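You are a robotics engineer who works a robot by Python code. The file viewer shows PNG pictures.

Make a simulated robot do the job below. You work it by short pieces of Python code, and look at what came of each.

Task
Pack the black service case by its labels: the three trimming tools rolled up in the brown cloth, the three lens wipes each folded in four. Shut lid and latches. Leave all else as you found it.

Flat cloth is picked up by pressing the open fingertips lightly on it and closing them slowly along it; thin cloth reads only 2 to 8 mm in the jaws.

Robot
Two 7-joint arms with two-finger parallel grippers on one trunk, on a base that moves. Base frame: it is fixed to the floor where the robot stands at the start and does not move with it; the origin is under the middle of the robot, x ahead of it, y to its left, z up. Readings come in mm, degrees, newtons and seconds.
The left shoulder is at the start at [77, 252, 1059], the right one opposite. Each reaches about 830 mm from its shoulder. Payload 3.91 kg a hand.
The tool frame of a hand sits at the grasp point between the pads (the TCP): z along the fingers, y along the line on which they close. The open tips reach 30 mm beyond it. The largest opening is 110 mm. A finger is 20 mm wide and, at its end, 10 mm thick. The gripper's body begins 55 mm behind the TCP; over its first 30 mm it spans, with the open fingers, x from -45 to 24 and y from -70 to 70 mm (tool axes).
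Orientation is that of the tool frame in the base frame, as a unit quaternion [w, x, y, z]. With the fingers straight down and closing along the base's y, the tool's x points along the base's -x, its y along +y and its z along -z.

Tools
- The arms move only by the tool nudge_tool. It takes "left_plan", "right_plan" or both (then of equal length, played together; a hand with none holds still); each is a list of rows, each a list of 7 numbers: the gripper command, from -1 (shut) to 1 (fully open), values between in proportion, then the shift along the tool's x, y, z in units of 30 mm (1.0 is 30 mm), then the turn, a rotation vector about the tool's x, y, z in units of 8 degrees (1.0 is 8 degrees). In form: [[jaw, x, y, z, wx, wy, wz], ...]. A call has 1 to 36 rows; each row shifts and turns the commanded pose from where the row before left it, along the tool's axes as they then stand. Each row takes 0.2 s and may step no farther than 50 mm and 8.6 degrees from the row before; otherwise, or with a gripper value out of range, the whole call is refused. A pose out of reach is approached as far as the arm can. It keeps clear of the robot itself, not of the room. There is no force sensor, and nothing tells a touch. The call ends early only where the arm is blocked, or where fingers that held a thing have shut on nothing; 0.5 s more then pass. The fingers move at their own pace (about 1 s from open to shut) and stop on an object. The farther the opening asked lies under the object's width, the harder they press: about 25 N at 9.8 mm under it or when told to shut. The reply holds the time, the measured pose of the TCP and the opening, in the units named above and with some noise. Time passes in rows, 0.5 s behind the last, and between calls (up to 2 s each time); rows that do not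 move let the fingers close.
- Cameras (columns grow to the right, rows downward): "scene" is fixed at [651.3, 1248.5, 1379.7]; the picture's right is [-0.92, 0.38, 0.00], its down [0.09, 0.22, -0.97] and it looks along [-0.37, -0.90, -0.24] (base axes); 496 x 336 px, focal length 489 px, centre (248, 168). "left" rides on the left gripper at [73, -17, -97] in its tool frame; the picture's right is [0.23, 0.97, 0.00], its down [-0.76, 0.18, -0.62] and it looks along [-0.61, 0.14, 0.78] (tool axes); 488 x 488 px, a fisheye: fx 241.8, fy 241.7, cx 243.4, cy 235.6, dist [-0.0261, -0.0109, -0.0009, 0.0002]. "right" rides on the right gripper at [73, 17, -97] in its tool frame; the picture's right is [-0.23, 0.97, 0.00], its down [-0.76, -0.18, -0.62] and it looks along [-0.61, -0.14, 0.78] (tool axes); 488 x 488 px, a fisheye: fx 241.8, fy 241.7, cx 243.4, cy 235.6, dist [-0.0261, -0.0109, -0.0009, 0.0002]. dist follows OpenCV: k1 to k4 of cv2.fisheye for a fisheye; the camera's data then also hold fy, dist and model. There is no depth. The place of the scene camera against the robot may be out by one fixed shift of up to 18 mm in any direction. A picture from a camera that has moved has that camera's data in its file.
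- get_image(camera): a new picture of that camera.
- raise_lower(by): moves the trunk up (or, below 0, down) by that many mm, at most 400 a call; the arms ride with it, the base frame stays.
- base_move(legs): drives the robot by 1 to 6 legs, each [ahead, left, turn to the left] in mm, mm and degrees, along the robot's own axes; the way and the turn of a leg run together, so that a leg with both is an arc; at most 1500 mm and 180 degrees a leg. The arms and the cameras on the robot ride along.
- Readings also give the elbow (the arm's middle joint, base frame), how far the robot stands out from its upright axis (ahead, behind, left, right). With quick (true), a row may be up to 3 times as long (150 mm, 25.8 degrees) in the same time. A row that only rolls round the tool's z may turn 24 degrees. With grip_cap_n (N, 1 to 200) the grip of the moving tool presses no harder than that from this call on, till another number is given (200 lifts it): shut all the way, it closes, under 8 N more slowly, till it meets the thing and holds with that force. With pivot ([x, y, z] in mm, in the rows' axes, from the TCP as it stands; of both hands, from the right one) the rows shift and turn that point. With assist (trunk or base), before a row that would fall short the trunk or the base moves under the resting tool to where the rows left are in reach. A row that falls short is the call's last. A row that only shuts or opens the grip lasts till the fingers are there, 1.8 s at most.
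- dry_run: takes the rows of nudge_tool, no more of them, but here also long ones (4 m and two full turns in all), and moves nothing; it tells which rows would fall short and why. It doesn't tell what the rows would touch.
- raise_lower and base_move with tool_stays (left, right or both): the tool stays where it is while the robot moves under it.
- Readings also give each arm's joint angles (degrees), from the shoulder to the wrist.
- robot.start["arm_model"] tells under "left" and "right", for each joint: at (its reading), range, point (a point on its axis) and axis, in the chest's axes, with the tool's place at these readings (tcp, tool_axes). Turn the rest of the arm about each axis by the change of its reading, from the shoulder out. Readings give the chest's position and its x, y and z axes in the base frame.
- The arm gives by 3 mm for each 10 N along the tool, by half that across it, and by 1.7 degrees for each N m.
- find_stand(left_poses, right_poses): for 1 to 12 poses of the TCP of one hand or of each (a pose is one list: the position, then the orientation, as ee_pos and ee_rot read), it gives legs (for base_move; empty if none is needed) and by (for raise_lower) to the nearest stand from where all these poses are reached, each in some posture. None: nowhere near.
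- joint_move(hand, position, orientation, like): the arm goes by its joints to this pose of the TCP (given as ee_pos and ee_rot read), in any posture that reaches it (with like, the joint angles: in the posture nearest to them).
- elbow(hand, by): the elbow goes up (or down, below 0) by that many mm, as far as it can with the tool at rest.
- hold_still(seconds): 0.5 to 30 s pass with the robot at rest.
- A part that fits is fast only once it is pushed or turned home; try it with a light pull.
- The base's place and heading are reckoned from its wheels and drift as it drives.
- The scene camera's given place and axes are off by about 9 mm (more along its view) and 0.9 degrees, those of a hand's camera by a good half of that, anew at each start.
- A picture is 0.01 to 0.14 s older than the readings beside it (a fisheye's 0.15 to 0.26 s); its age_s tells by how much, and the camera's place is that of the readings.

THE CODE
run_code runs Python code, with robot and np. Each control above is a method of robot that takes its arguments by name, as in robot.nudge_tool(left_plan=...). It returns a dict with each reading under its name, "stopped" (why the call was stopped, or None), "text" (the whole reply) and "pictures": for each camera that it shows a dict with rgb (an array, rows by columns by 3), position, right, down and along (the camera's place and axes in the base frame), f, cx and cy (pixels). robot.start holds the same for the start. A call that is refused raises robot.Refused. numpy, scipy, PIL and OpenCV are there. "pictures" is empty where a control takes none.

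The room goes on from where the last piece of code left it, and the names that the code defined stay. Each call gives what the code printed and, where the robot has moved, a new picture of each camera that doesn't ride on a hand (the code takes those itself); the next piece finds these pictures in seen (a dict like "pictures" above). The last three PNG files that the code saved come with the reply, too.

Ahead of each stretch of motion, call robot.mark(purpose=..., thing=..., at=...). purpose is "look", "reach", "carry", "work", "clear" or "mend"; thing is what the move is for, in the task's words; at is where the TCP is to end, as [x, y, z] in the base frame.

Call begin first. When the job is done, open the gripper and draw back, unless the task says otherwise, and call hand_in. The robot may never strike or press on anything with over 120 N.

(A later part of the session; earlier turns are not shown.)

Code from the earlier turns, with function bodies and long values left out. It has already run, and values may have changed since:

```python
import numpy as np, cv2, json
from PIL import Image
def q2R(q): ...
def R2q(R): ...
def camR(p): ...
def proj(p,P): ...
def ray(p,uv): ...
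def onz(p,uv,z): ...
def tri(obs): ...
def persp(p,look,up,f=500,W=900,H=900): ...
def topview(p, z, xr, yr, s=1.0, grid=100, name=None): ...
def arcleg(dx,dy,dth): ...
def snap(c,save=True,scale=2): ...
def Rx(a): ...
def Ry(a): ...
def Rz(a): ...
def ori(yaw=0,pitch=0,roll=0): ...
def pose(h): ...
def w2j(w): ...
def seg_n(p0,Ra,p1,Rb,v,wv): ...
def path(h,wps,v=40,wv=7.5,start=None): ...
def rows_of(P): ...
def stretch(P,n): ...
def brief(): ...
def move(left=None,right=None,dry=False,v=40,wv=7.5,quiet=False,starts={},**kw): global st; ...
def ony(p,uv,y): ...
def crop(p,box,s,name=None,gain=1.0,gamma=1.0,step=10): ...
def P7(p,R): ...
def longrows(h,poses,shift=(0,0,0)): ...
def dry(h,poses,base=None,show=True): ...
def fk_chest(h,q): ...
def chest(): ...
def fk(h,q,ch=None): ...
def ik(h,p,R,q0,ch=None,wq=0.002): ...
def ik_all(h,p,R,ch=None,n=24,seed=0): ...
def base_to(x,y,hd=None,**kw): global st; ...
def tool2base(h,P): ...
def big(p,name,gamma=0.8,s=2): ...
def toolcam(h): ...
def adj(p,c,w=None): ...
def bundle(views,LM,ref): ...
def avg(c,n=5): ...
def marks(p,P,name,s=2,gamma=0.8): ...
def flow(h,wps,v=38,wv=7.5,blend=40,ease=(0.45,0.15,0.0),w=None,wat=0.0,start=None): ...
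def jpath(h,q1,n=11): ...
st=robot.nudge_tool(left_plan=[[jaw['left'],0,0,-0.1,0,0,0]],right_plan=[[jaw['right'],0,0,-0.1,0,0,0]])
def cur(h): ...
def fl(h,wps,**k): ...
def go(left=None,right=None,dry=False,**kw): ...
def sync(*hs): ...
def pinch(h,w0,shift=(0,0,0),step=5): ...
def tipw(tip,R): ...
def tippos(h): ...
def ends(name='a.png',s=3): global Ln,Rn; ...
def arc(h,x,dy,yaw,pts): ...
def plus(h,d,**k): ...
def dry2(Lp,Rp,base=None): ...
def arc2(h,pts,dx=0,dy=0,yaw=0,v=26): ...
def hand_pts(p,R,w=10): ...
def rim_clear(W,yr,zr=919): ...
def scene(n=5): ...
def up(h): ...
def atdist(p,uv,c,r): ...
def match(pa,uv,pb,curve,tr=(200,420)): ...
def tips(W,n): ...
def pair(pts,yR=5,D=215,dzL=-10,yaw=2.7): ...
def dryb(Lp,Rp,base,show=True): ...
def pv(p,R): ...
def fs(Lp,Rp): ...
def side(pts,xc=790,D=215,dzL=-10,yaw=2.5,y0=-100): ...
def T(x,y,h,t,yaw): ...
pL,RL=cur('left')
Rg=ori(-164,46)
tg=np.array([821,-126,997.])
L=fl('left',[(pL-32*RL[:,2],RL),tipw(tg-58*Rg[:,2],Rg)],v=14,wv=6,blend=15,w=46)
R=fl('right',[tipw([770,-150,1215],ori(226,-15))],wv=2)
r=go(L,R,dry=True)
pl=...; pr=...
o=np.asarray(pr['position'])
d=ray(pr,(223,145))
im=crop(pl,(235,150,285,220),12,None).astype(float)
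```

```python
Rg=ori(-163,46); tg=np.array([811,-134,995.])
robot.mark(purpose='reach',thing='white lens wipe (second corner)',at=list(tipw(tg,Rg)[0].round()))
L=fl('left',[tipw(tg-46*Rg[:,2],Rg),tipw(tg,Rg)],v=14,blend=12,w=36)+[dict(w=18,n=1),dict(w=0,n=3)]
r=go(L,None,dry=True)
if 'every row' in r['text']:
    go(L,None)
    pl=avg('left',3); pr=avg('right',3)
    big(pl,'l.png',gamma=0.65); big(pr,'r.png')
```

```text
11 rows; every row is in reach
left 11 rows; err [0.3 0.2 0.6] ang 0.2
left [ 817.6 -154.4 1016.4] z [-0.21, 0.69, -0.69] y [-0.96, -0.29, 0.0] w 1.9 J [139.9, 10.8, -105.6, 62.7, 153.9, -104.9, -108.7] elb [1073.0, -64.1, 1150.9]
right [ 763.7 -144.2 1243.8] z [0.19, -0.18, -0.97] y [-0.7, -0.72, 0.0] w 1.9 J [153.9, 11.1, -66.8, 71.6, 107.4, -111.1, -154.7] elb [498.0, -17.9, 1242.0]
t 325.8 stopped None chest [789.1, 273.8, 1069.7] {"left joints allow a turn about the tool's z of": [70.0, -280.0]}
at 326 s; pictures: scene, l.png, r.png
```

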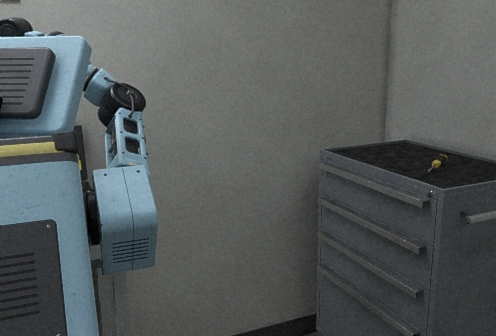

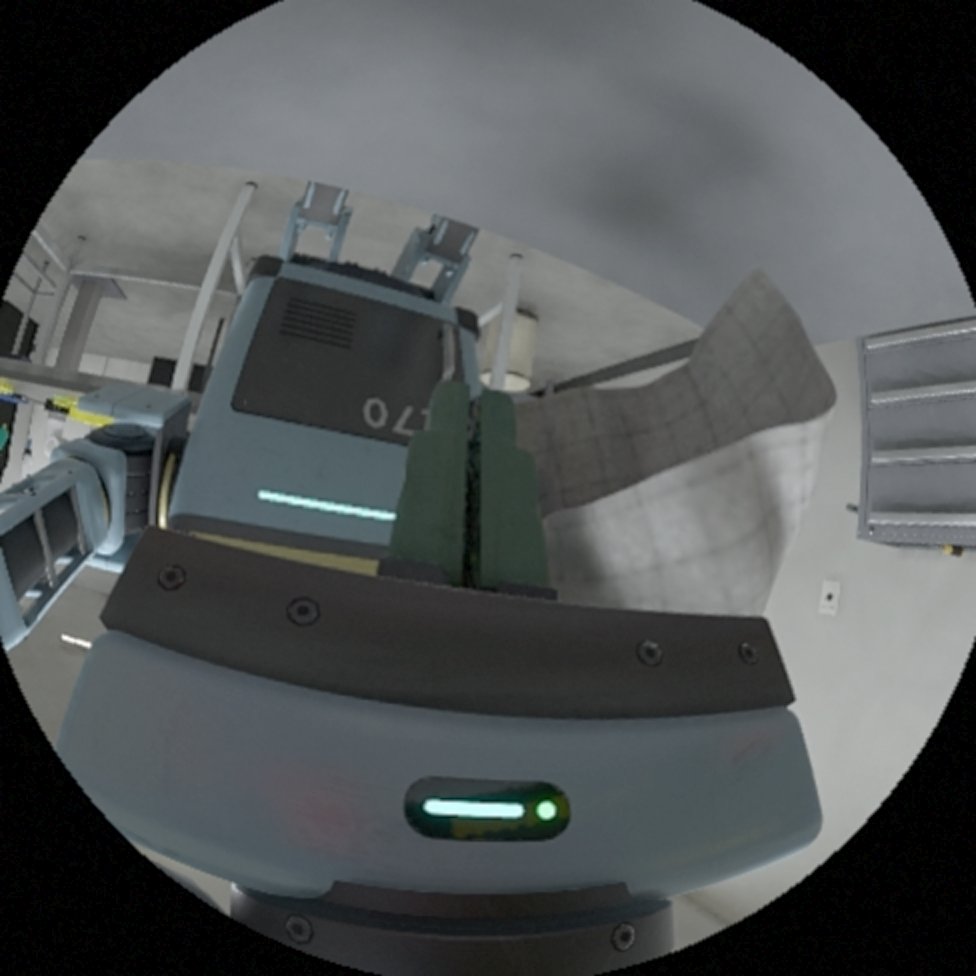

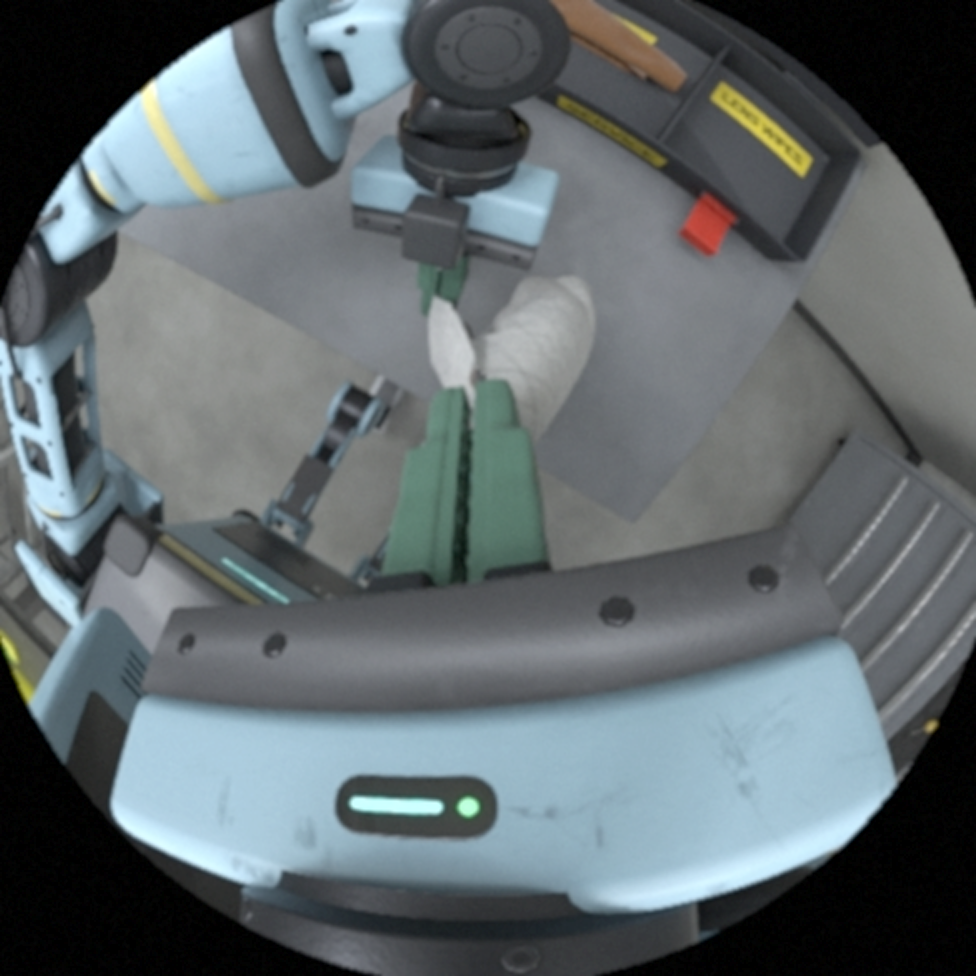

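```python
def T(x,y,h,t,yaw,pit=0): return tipw([x,y,848+h],Rx(t)@ori(yaw,pit))
PL=[T(902,0,235,15,-90,-5),T(902,-5,208,15,-90,-5),T(904,-120,186,12,-90,-5),T(906,-256,116,6,-90,-5),T(904,-205,88,-15,-90,-5),T(904,-135,10,-36,-90,-5)]
PR=[T(690,-3,243,22,215,-25),T(690,-8,216,22,215,-25),T(692,-123,194,18,215,-25),T(694,-259,124,12,215,-25),T(692,-200,94,-5,225,-30),T(692,-125,10,-25,238,-35)]
t=dryb([tipw([860,-100,1040],ori(-125,25))]+PL,[tipw([735,-90,1165],ori(220,-20))]+PR,(791.5,334.5))
L=fl('left',[tipw([855,-90,1030],ori(-125,25)),PL[0]],v=18)
R=fl('right',[tipw([735,-90,1165],ori(220,-20)),PR[0]],v=18)
n=max(len(L),len(R)); print(np.linalg.norm(tips(L,n)-tips(R,n),axis=1).round(0))
r=go(L,R,dry=True)
```

```text
(791.5, 334.5) every row is in reach
[212. 202. 193. 186. 180. 177. 176. 177. 180. 187. 195. 205. 210. 212.
 212.]
15 rows; every row is in reach
at 326 s; pictures: scene
```

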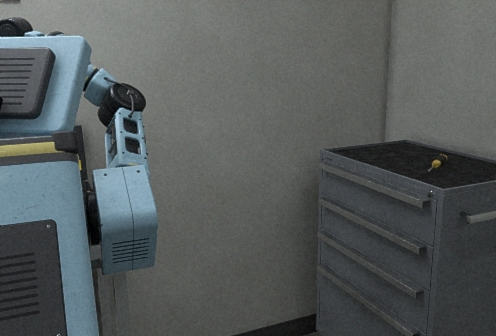

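```python
robot.mark(purpose='work',thing='white lens wipe (spread it between both hands)',at=[796,0,1115])
go(L,R,quiet=True)
pr=avg('right',2); big(pr,'r0.png')
print(st['left_width'],st['right_width'])
if min(st['left_width'],st['right_width'])>1:
    robot.mark(purpose='work',thing='white lens wipe (first fold: lay the lower half)',at=[800,-258,1000])
    go(fl('left',PL[1:4],v=24,blend=30),fl('right',PR[1:4],v=24,blend=30))
    pl=avg('left'); pr=avg('right'); big(pl,'l.png'); big(pr,'r.png')
```

```text
left 15 rows; err [-0.9  0.9  0.3] ang 0.2
right 15 rows; err [ 1.5  1.2 -0.4] ang 0.9
1.9 1.9
left 15 rows; err [-2.8  1.2  0.6] ang 0.3
right 15 rows; err [1.9 1.2 0.3] ang 0.8
left [ 900.6 -257.9  994.3] z [0.09, 0.11, -0.99] y [0.0, -0.99, -0.11] w 1.9 J [140.9, 15.3, -100.4, 65.7, 110.0, -100.5, -40.6] elb [1097.9, -57.9, 1158.8]
right [ 688.6 -253.3 1001.1] z [0.25, -0.15, -0.96] y [-0.82, -0.56, -0.13] w 1.9 J [126.6, 27.8, -74.9, 85.8, 93.1, -90.2, -155.0] elb [406.0, -47.2, 1090.0]
t 333.4 stopped None chest [789.2, 273.9, 1070.4] {"left joints allow a turn about the tool's z of": [130.0, -230.0], "right joints allow a turn about the tool's z of": [330.0, -10.0]}
at 333 s; pictures: scene, r0.png, l.png, r.png
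```

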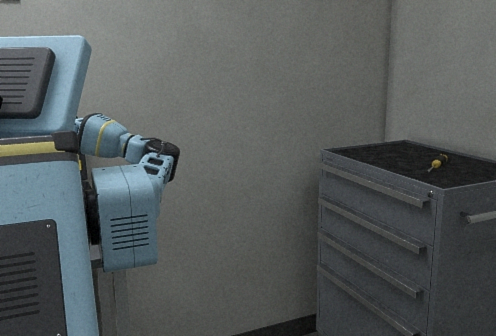

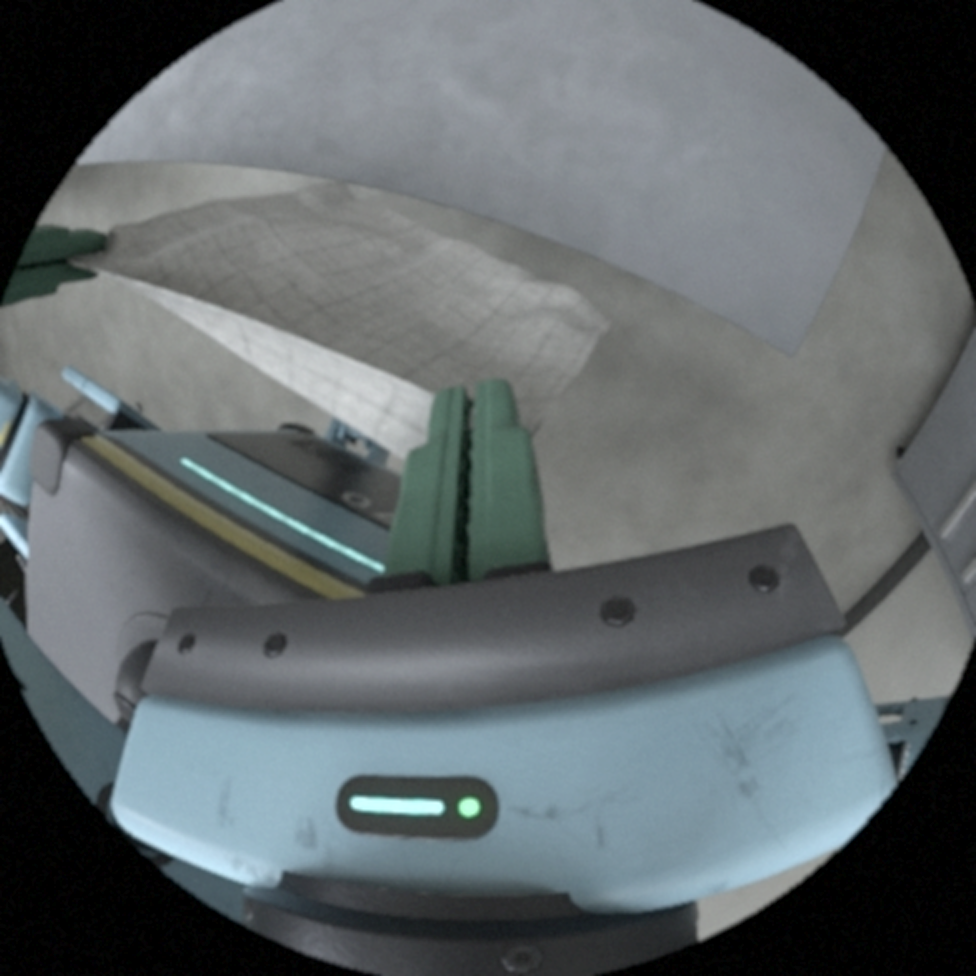

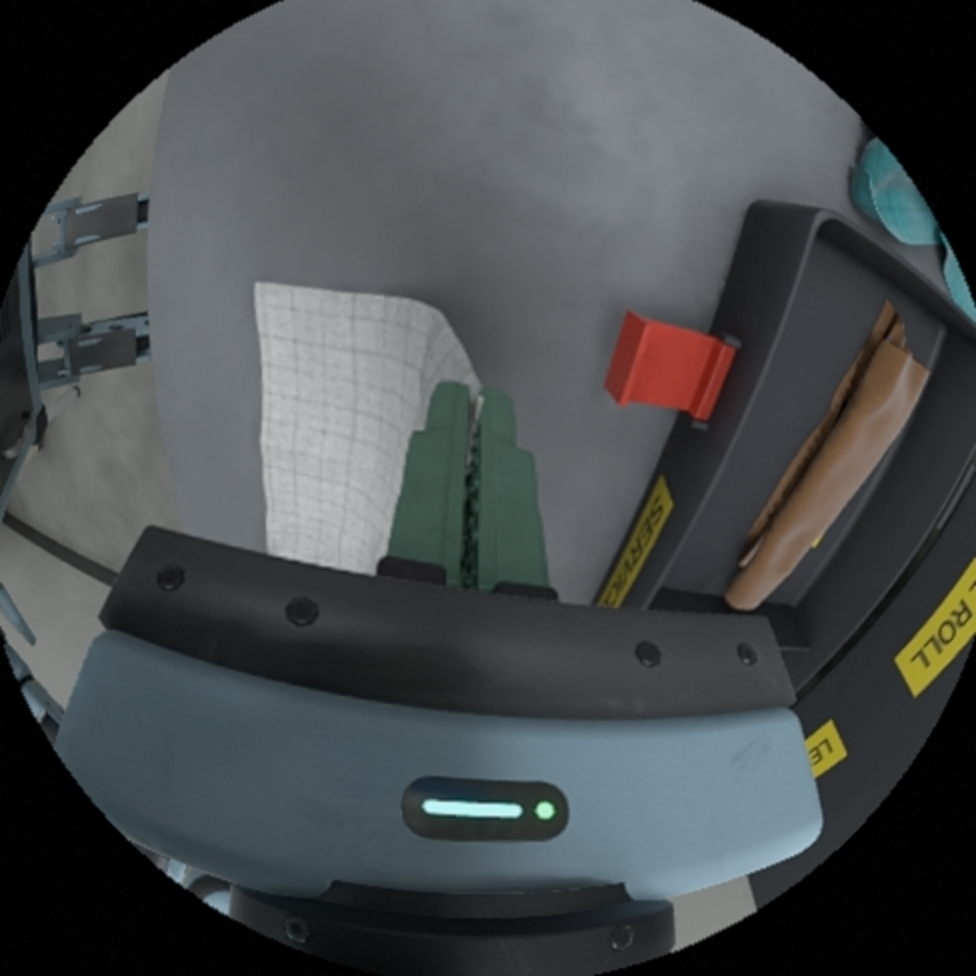

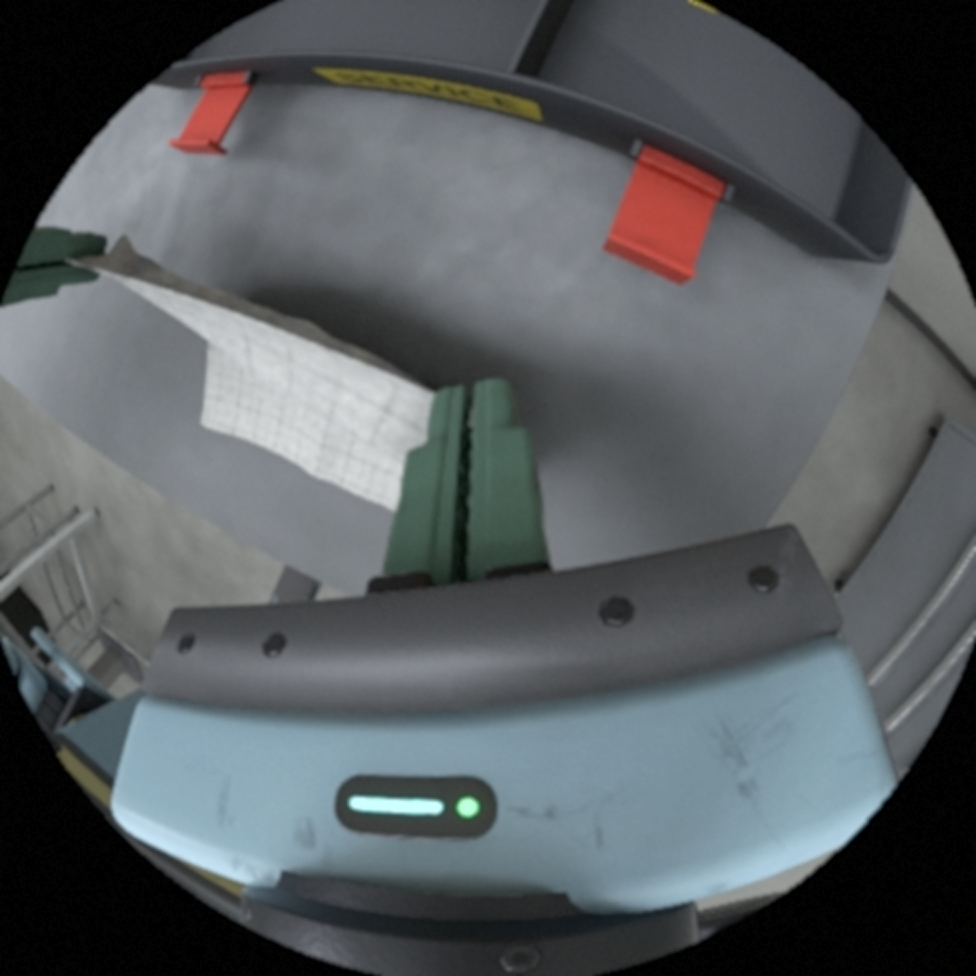

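```python
a=topview(pl,850,(640,960),(-290,-60),3,20); b=topview(pr,850,(640,960),(-290,-60),3,20)
Image.fromarray(a).save('t.png'); Image.fromarray(b).save('u.png')
print(onz(pl,(127.5,141),850).round(1),onz(pr,(100.7,212),850).round(1),onz(pl,(134,276),850).round(1),onz(pr,(196,255),850).round(1))
print(tippos('left'),tippos('right'))
```

```text
[ 898.5 -113.8  850. ] [ 899.  -113.8  850. ] [ 686.2 -120.9  850. ] [ 732.1 -123.   850. ]
[ 903.2 -254.6  964.6] [ 696.2 -257.7  972.4]
at 333 s; pictures: t.png, u.png
```

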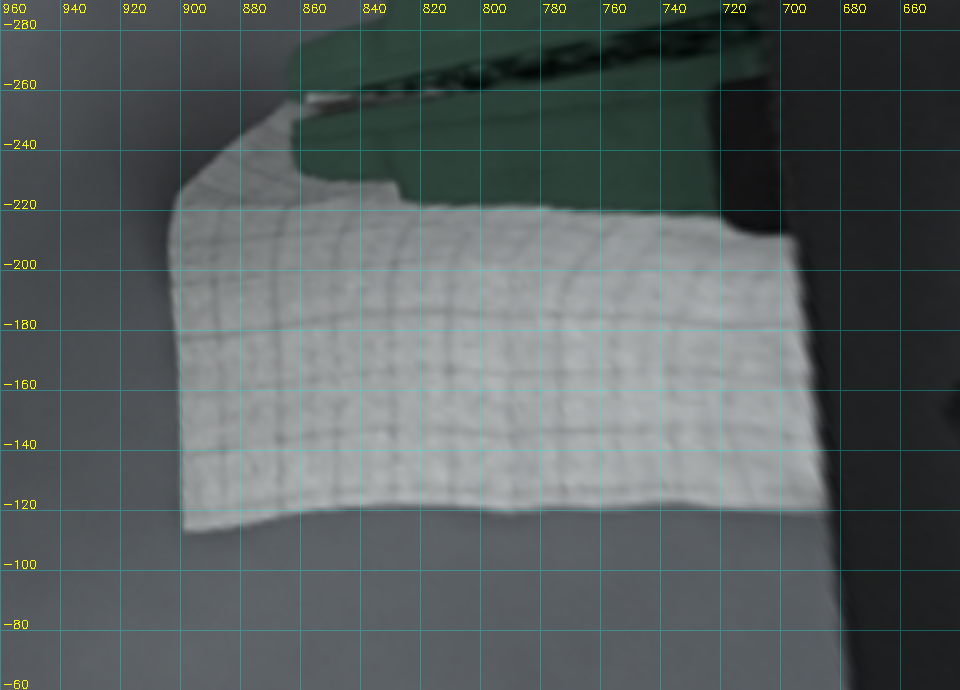

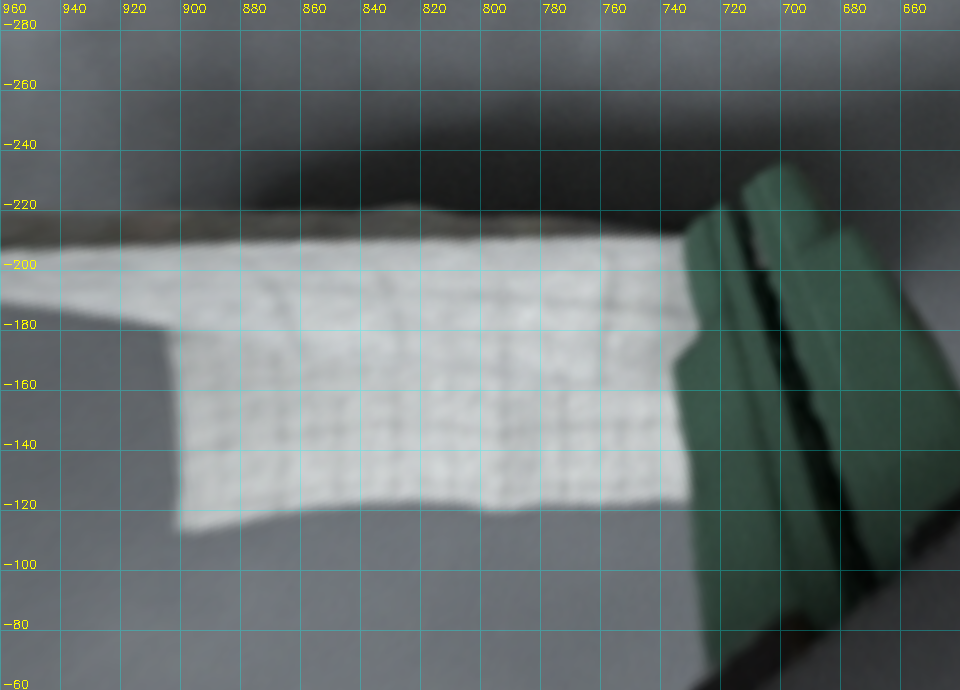

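```python
robot.mark(purpose='work',thing='white lens wipe (first fold: bring the upper half over)',at=[792,-125,900])
L=fl('left',[T(899,-205,92,-15,-90,-5),T(895,-142,26,-34,-90,-5)],v=20,blend=30)
R=fl('right',[T(693,-207,98,-5,225,-30),T(689,-143,28,-24,236,-35)],v=20,blend=30)
r=go(L,R,dry=True)
if 'every row' in r['text']:
    go(L,R)
    pl=avg('left'); pr=avg('right'); big(pl,'l.png'); big(pr,'r.png')
```

```text
11 rows; every row is in reach
left 11 rows; err [-0.2  0.3  0.8] ang 0.3
right 11 rows; err [1.1 1.3 1.3] ang 0.7
left [ 892.2 -125.   899.6] z [0.09, -0.55, -0.83] y [0.0, -0.83, 0.56] w 1.9 J [144.8, 26.7, -112.4, 130.9, 65.5, -81.6, 19.5] elb [1164.0, -35.8, 1166.9]
right [ 675.8 -122.9  895.8] z [0.48, -0.62, -0.62] y [-0.56, -0.76, 0.33] w 1.9 J [105.6, 54.8, -82.7, 141.0, 37.1, -60.0, -146.9] elb [280.9, 51.9, 1000.0]
t 335.8 stopped None chest [789.2, 273.8, 1069.9] {"left joints allow a turn about the tool's z of": [200.0, -170.0], "right joints allow a turn about the tool's z of": [350.0, -80.0]}
at 336 s; pictures: scene, l.png, r.png
```

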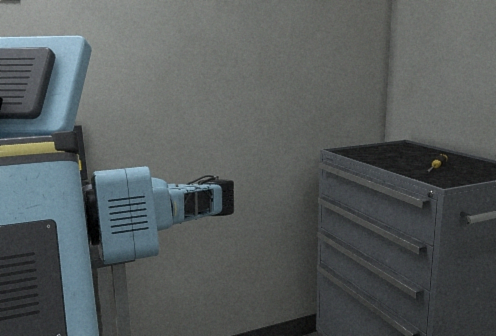

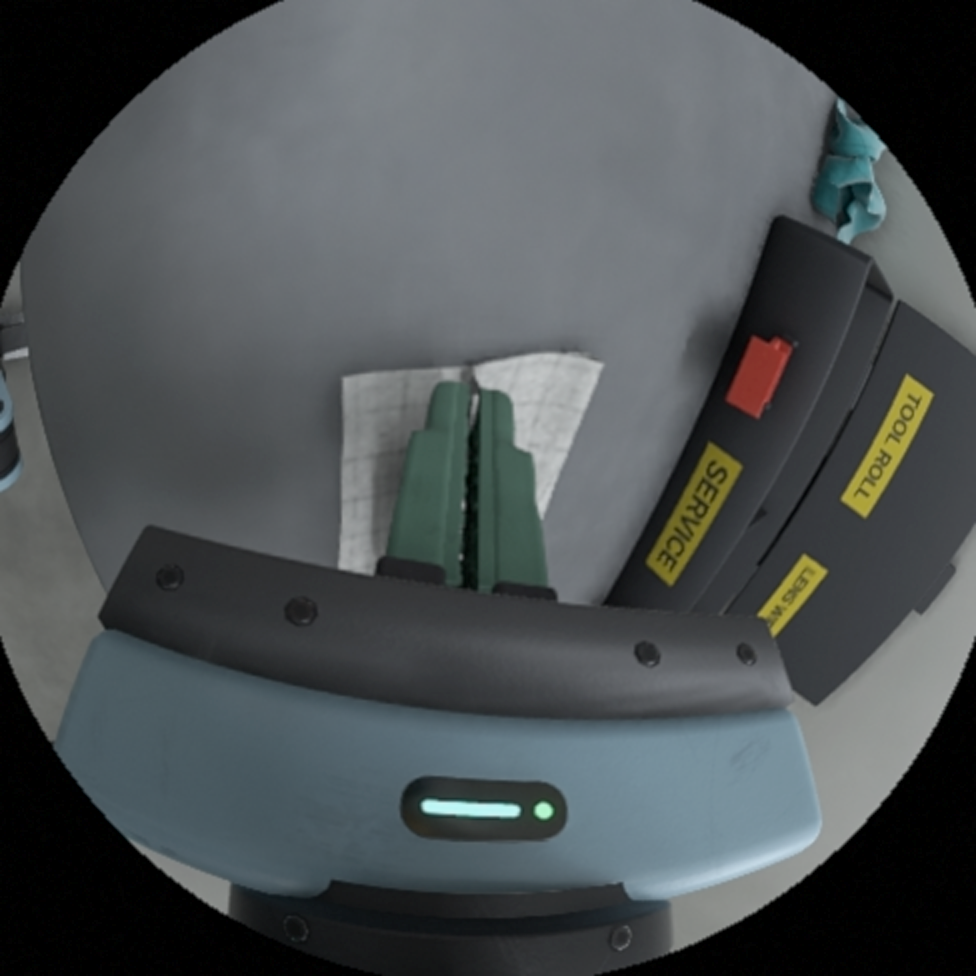

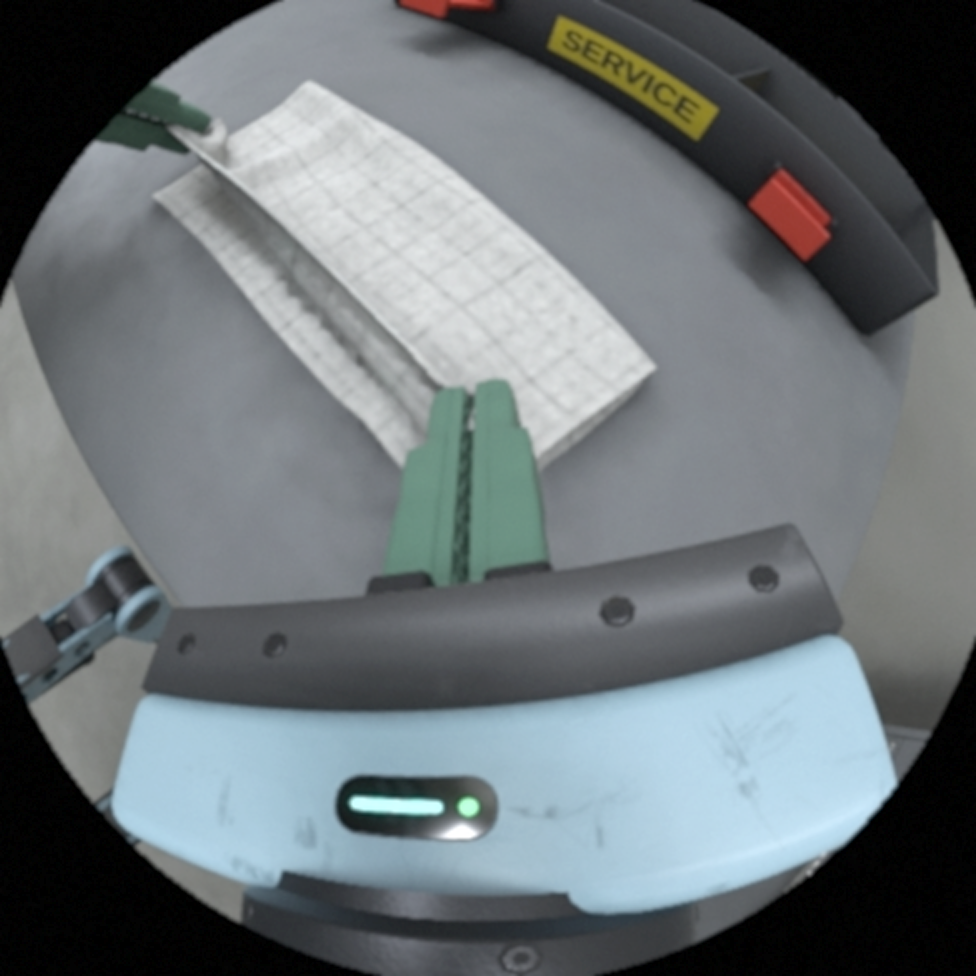

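```python
print('L corner',onz(pl,(171,188.5),850).round(1),'L spine',onz(pl,(302,181.5),856).round(1))
print('R spine',onz(pr,(328.5,184.5),854).round(1),'far spine from R',onz(pr,(153.5,40),856).round(1),'edge',onz(pr,(201,234),850).round(1),onz(pr,(176,206),850).round(1))
for h in ('left','right'):
    p,R=pose(h); Pn=hand_pts(p,R,20); print(h,tippos(h).round(1),'lowest body z',Pn[48:,2].min().round(1),'finger',Pn[:48,2].min().round(1))
Image.fromarray(topview(pr,852,(620,940),(-290,-70),3,20)).save('u.png')
```

```text
L corner [ 897.1 -110.3  850. ] L spine [ 901.3 -225.1  856. ]
R spine [ 658.4 -221.1  854. ] far spine from R [ 927.9 -228.3  856. ] edge [ 697.3 -116.9  850. ] [ 725.1 -117.4  850. ]
left [ 894.8 -141.6  874.7] lowest body z 910.9 finger 862.9
right [ 690.3 -141.6  877.3] lowest body z 879.1 finger 863.6
at 336 s; pictures: u.png
```

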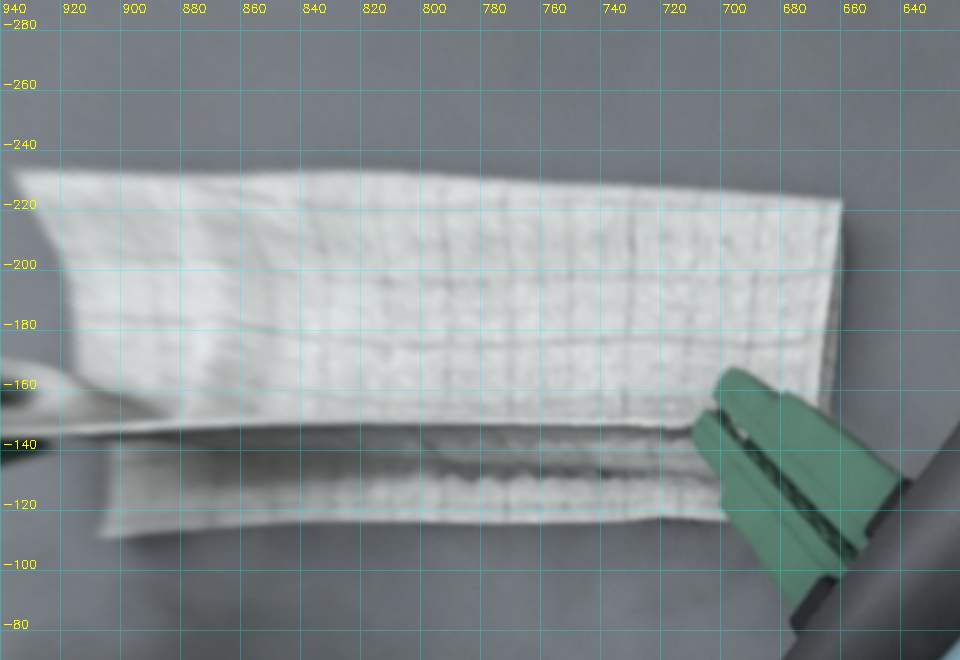

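```python
robot.mark(purpose='work',thing='white lens wipe (first fold: set down)',at=[792,-132,888])
L=fl('left',[T(894,-143,13,-36,-90,-5)],v=6); R=fl('right',[T(688,-155,15,-22,236,-32)],v=6)
go(L+[dict(w=14,n=3)],R+[dict(w=14,n=3)],quiet=True)
robot.mark(purpose='clear',thing='white lens wipe',at=[790,-110,1000])
pL,RL=cur('left'); pR,RR=cur('right')
L=fl('left',[(pL-45*RL[:,2]+[0,8,0],RL),tipw([860,-190,965],ori(-130))],v=24,blend=25)
R=fl('right',[(pR-50*RR[:,2],RR),tipw([660,-100,985],ori(170,0))],v=24,blend=25)
r=go(L,R,dry=True)
if 'every row' in r['text']:
    go(L,R)
    pl=avg('left'); pr=avg('right'); big(pl,'l.png'); big(pr,'r.png')
    Image.fromarray(topview(pl,852,(620,940),(-290,-70),3,20)).save('t.png')
```

```text
left 9 rows; err [0.3 0.4 0.3] ang 0.4
right 9 rows; err [-0.6  0.9  1.1] ang 0.3
15 rows; every row is in reach
left 15 rows; err [0.2 0.  0.1] ang 0.3
right 15 rows; err [-0.6  0.2  0.4] ang 0.4
left [ 860.2 -190.   995.1] z [-0.0, 0.0, -1.0] y [-0.65, -0.76, -0.0] w 13.9 J [144.6, 21.2, -98.7, 89.3, 110.8, -89.9, -63.3] elb [1132.1, -44.1, 1175.0]
right [ 659.4  -99.8 1015.4] z [0.0, -0.0, -1.0] y [-0.98, 0.18, -0.0] w 13.9 J [135.7, 34.9, -79.2, 112.7, 107.4, -102.1, -89.3] elb [368.9, -20.9, 1130.0]
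t 341.2 stopped None chest [789.4, 273.7, 1069.0] {"left joints allow a turn about the tool's z of": [110.0, -250.0], "right joints allow a turn about the tool's z of": [270.0, -80.0]}
at 341 s; pictures: scene, l.png, r.png, t.png
```

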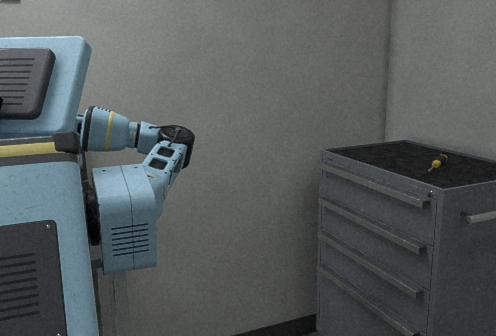

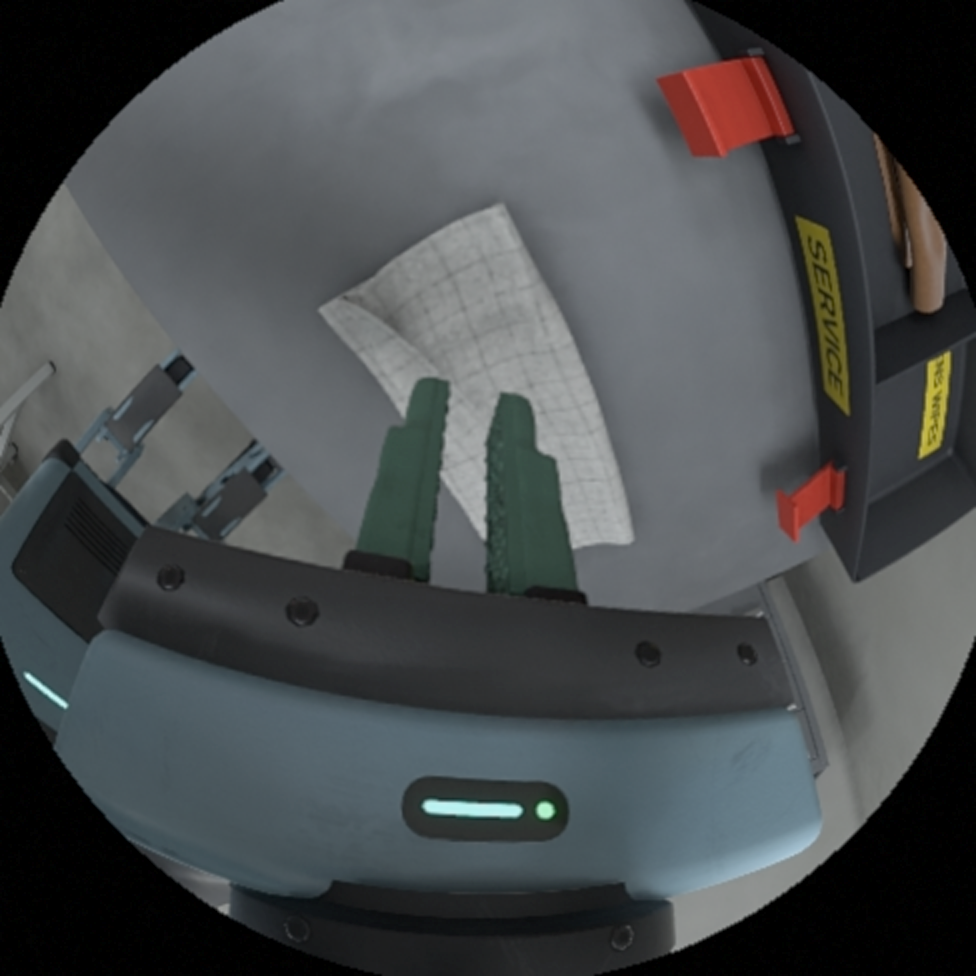

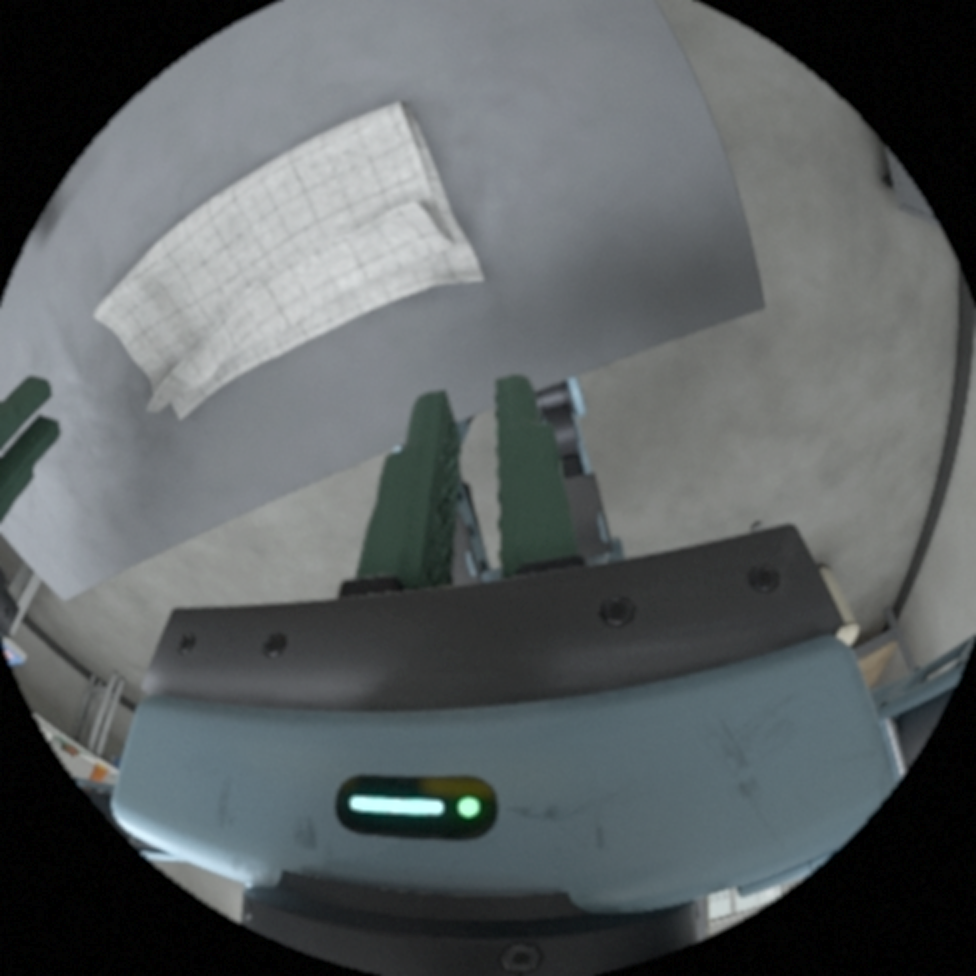

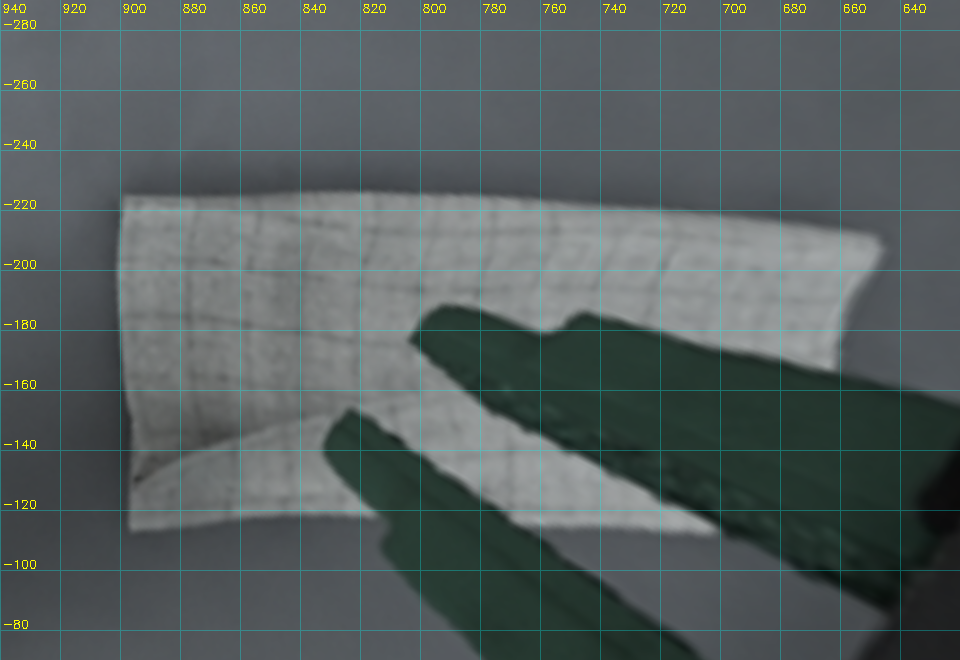

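```python
pr=avg('right',10); pl=avg('left',10)
im=topview(pr,852,(630,930),(-260,-80),3.3,20).astype(float); Image.fromarray(np.clip((im-110)*2.2,0,255).astype(np.uint8)).save('u.png')
im=crop(pr,(170,40,260,150),8,None).astype(float); Image.fromarray(np.clip((im-110)*2.2,0,255).astype(np.uint8)).save('c.png')
im=crop(pl,(150,110,250,210),8,None).astype(float); Image.fromarray(np.clip((im-70)*2.4,0,255).astype(np.uint8)).save('d.png')
```

```text
at 341 s; pictures: u.png, c.png, d.png
```

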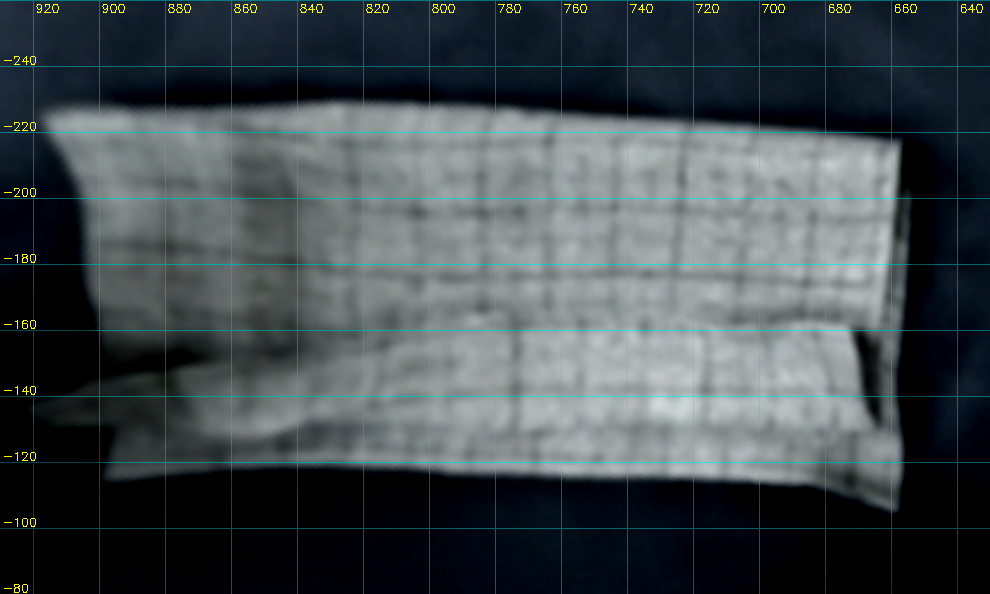

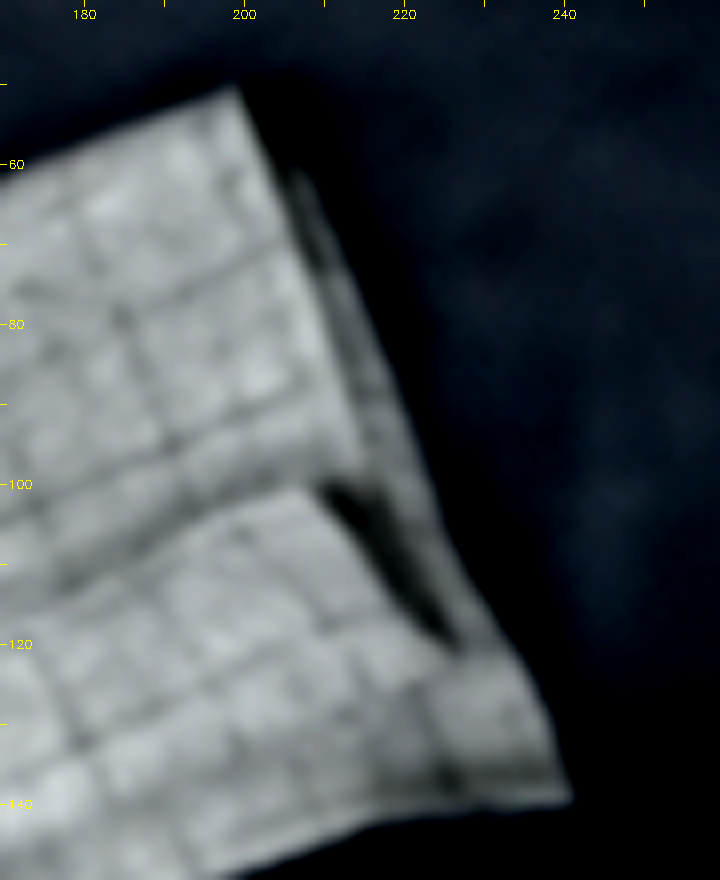

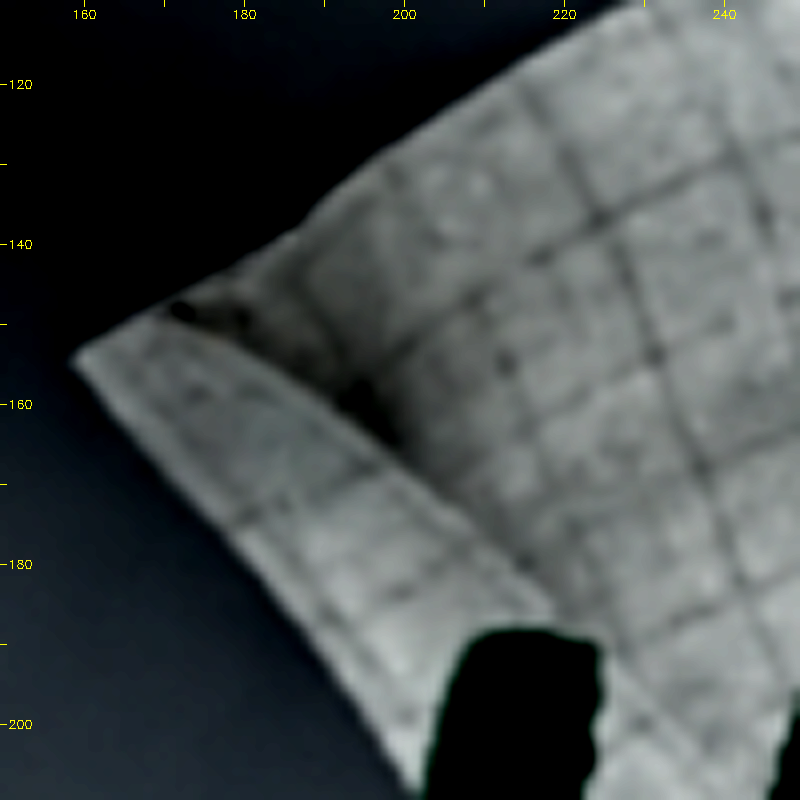

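```python
robot.mark(purpose='reach',thing='white lens wipe (middle of the spine)',at=[778,-215,877])
Rg=ori(-182)
L=fl('left',[tipw([778,-215,900],Rg),tipw([778,-215,847],Rg)],v=20,wv=7.5,blend=25,w=40)
R=fl('right',[tipw([690,-70,985],ori(90,10)),tipw([770,-75,960],ori(0,28))],v=24,wv=8.3,w=50)
r=go(L,R,dry=True)
if 'every row' in r['text']:
    go(L,R,quiet=True); go(pinch('left',40))
    pl=avg('left'); pr=avg('right'); big(pl,'l.png'); big(pr,'r.png')
```

```text
24 rows; every row is in reach
left 24 rows; err [-0.1  0.7  2.4] ang 0.2
right 24 rows; err [-0.2  0.7  0.4] ang 0.2
left 10 rows; err [-0.3  0.3  2.6] ang 0.3
left [ 777.7 -214.7  879.6] z [0.0, -0.0, -1.0] y [-1.0, 0.04, -0.0] w 8.5 J [129.8, 7.3, -99.2, 76.9, 98.9, -83.8, -113.4] elb [1052.2, -76.0, 1097.9]
right [769.8 -60.1 986.9] z [0.0, -0.47, -0.88] y [1.0, 0.0, 0.0] w 49.9 J [150.8, 15.9, -95.0, 126.9, 87.3, -85.7, 110.8] elb [472.9, -30.8, 1214.2]
t 354.6 stopped None chest [789.2, 274.4, 1070.7] {"left joints allow a turn about the tool's z of": [60.0, -310.0]}
at 355 s; pictures: scene, l.png, r.png
```

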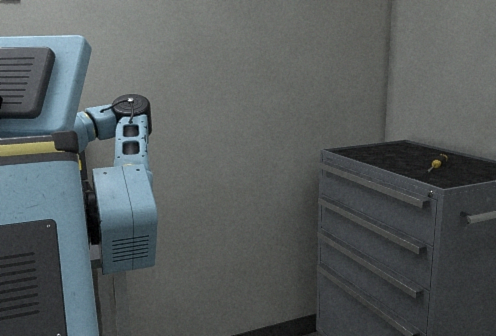

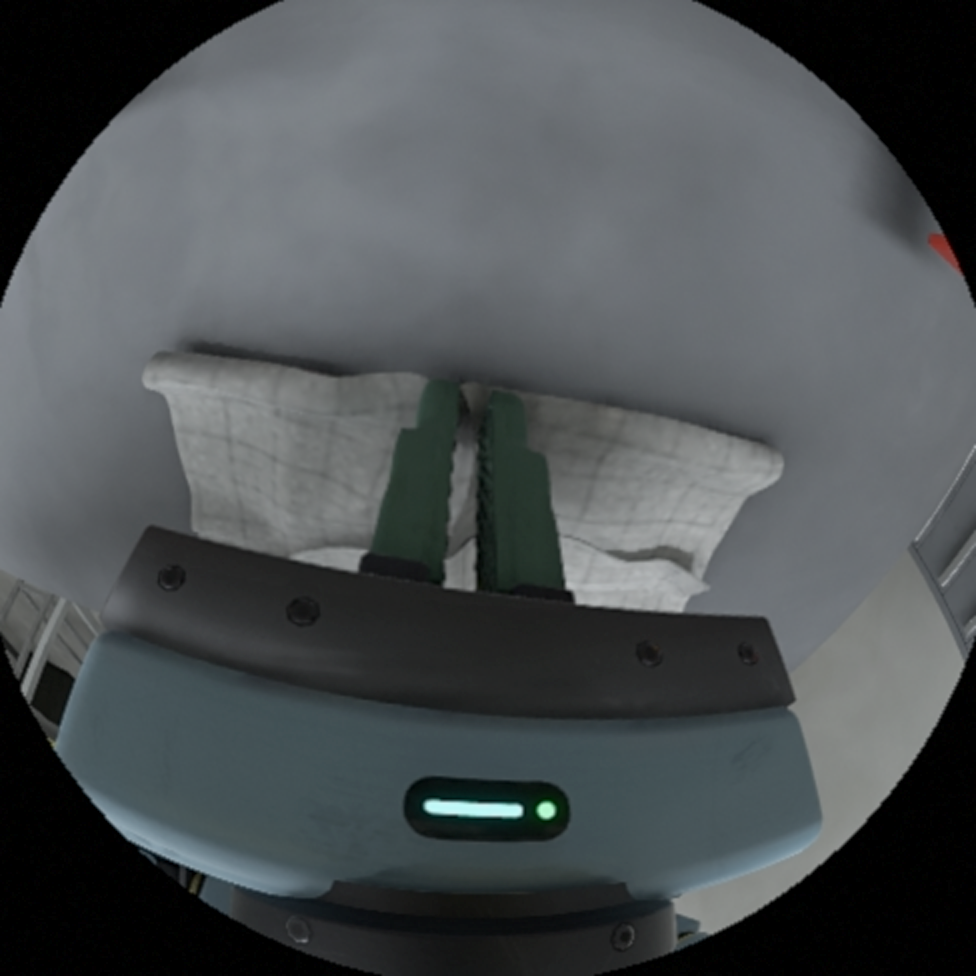

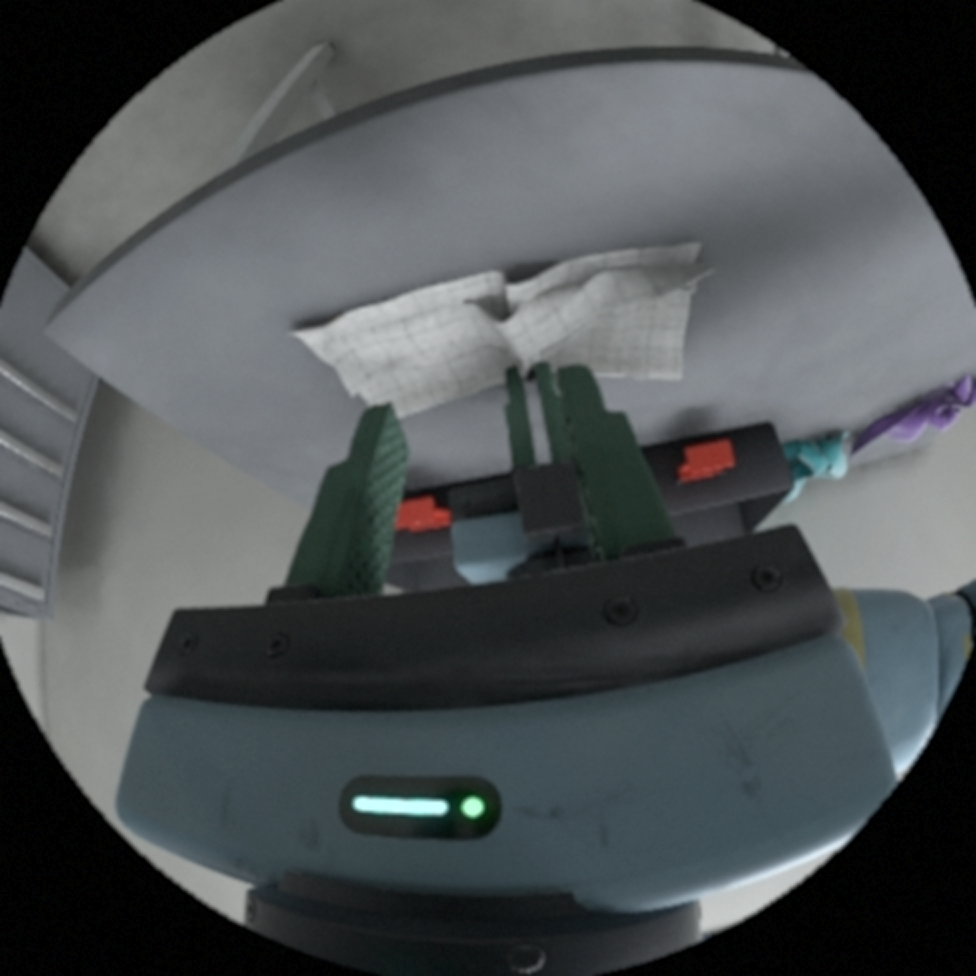

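```python
robot.mark(purpose='work',thing='white lens wipe (second fold: raise the centre line)',at=[778,-215,945])
go([plus('left',(0,0,z),n=1) for z in (4,12,26,42,56,65,68)],quiet=True)
pl=avg('left'); pr=avg('right',8); big(pl,'l.png'); big(pr,'r.png'); crop(pr,(180,110,340,240),6,'c.png',gamma=1.5,gain=1.25); print(st['left_width'])
```

```text
left 7 rows; err [0.4 1.1 0. ] ang 0.3
1.9
at 356 s; pictures: scene, l.png, r.png, c.png
```

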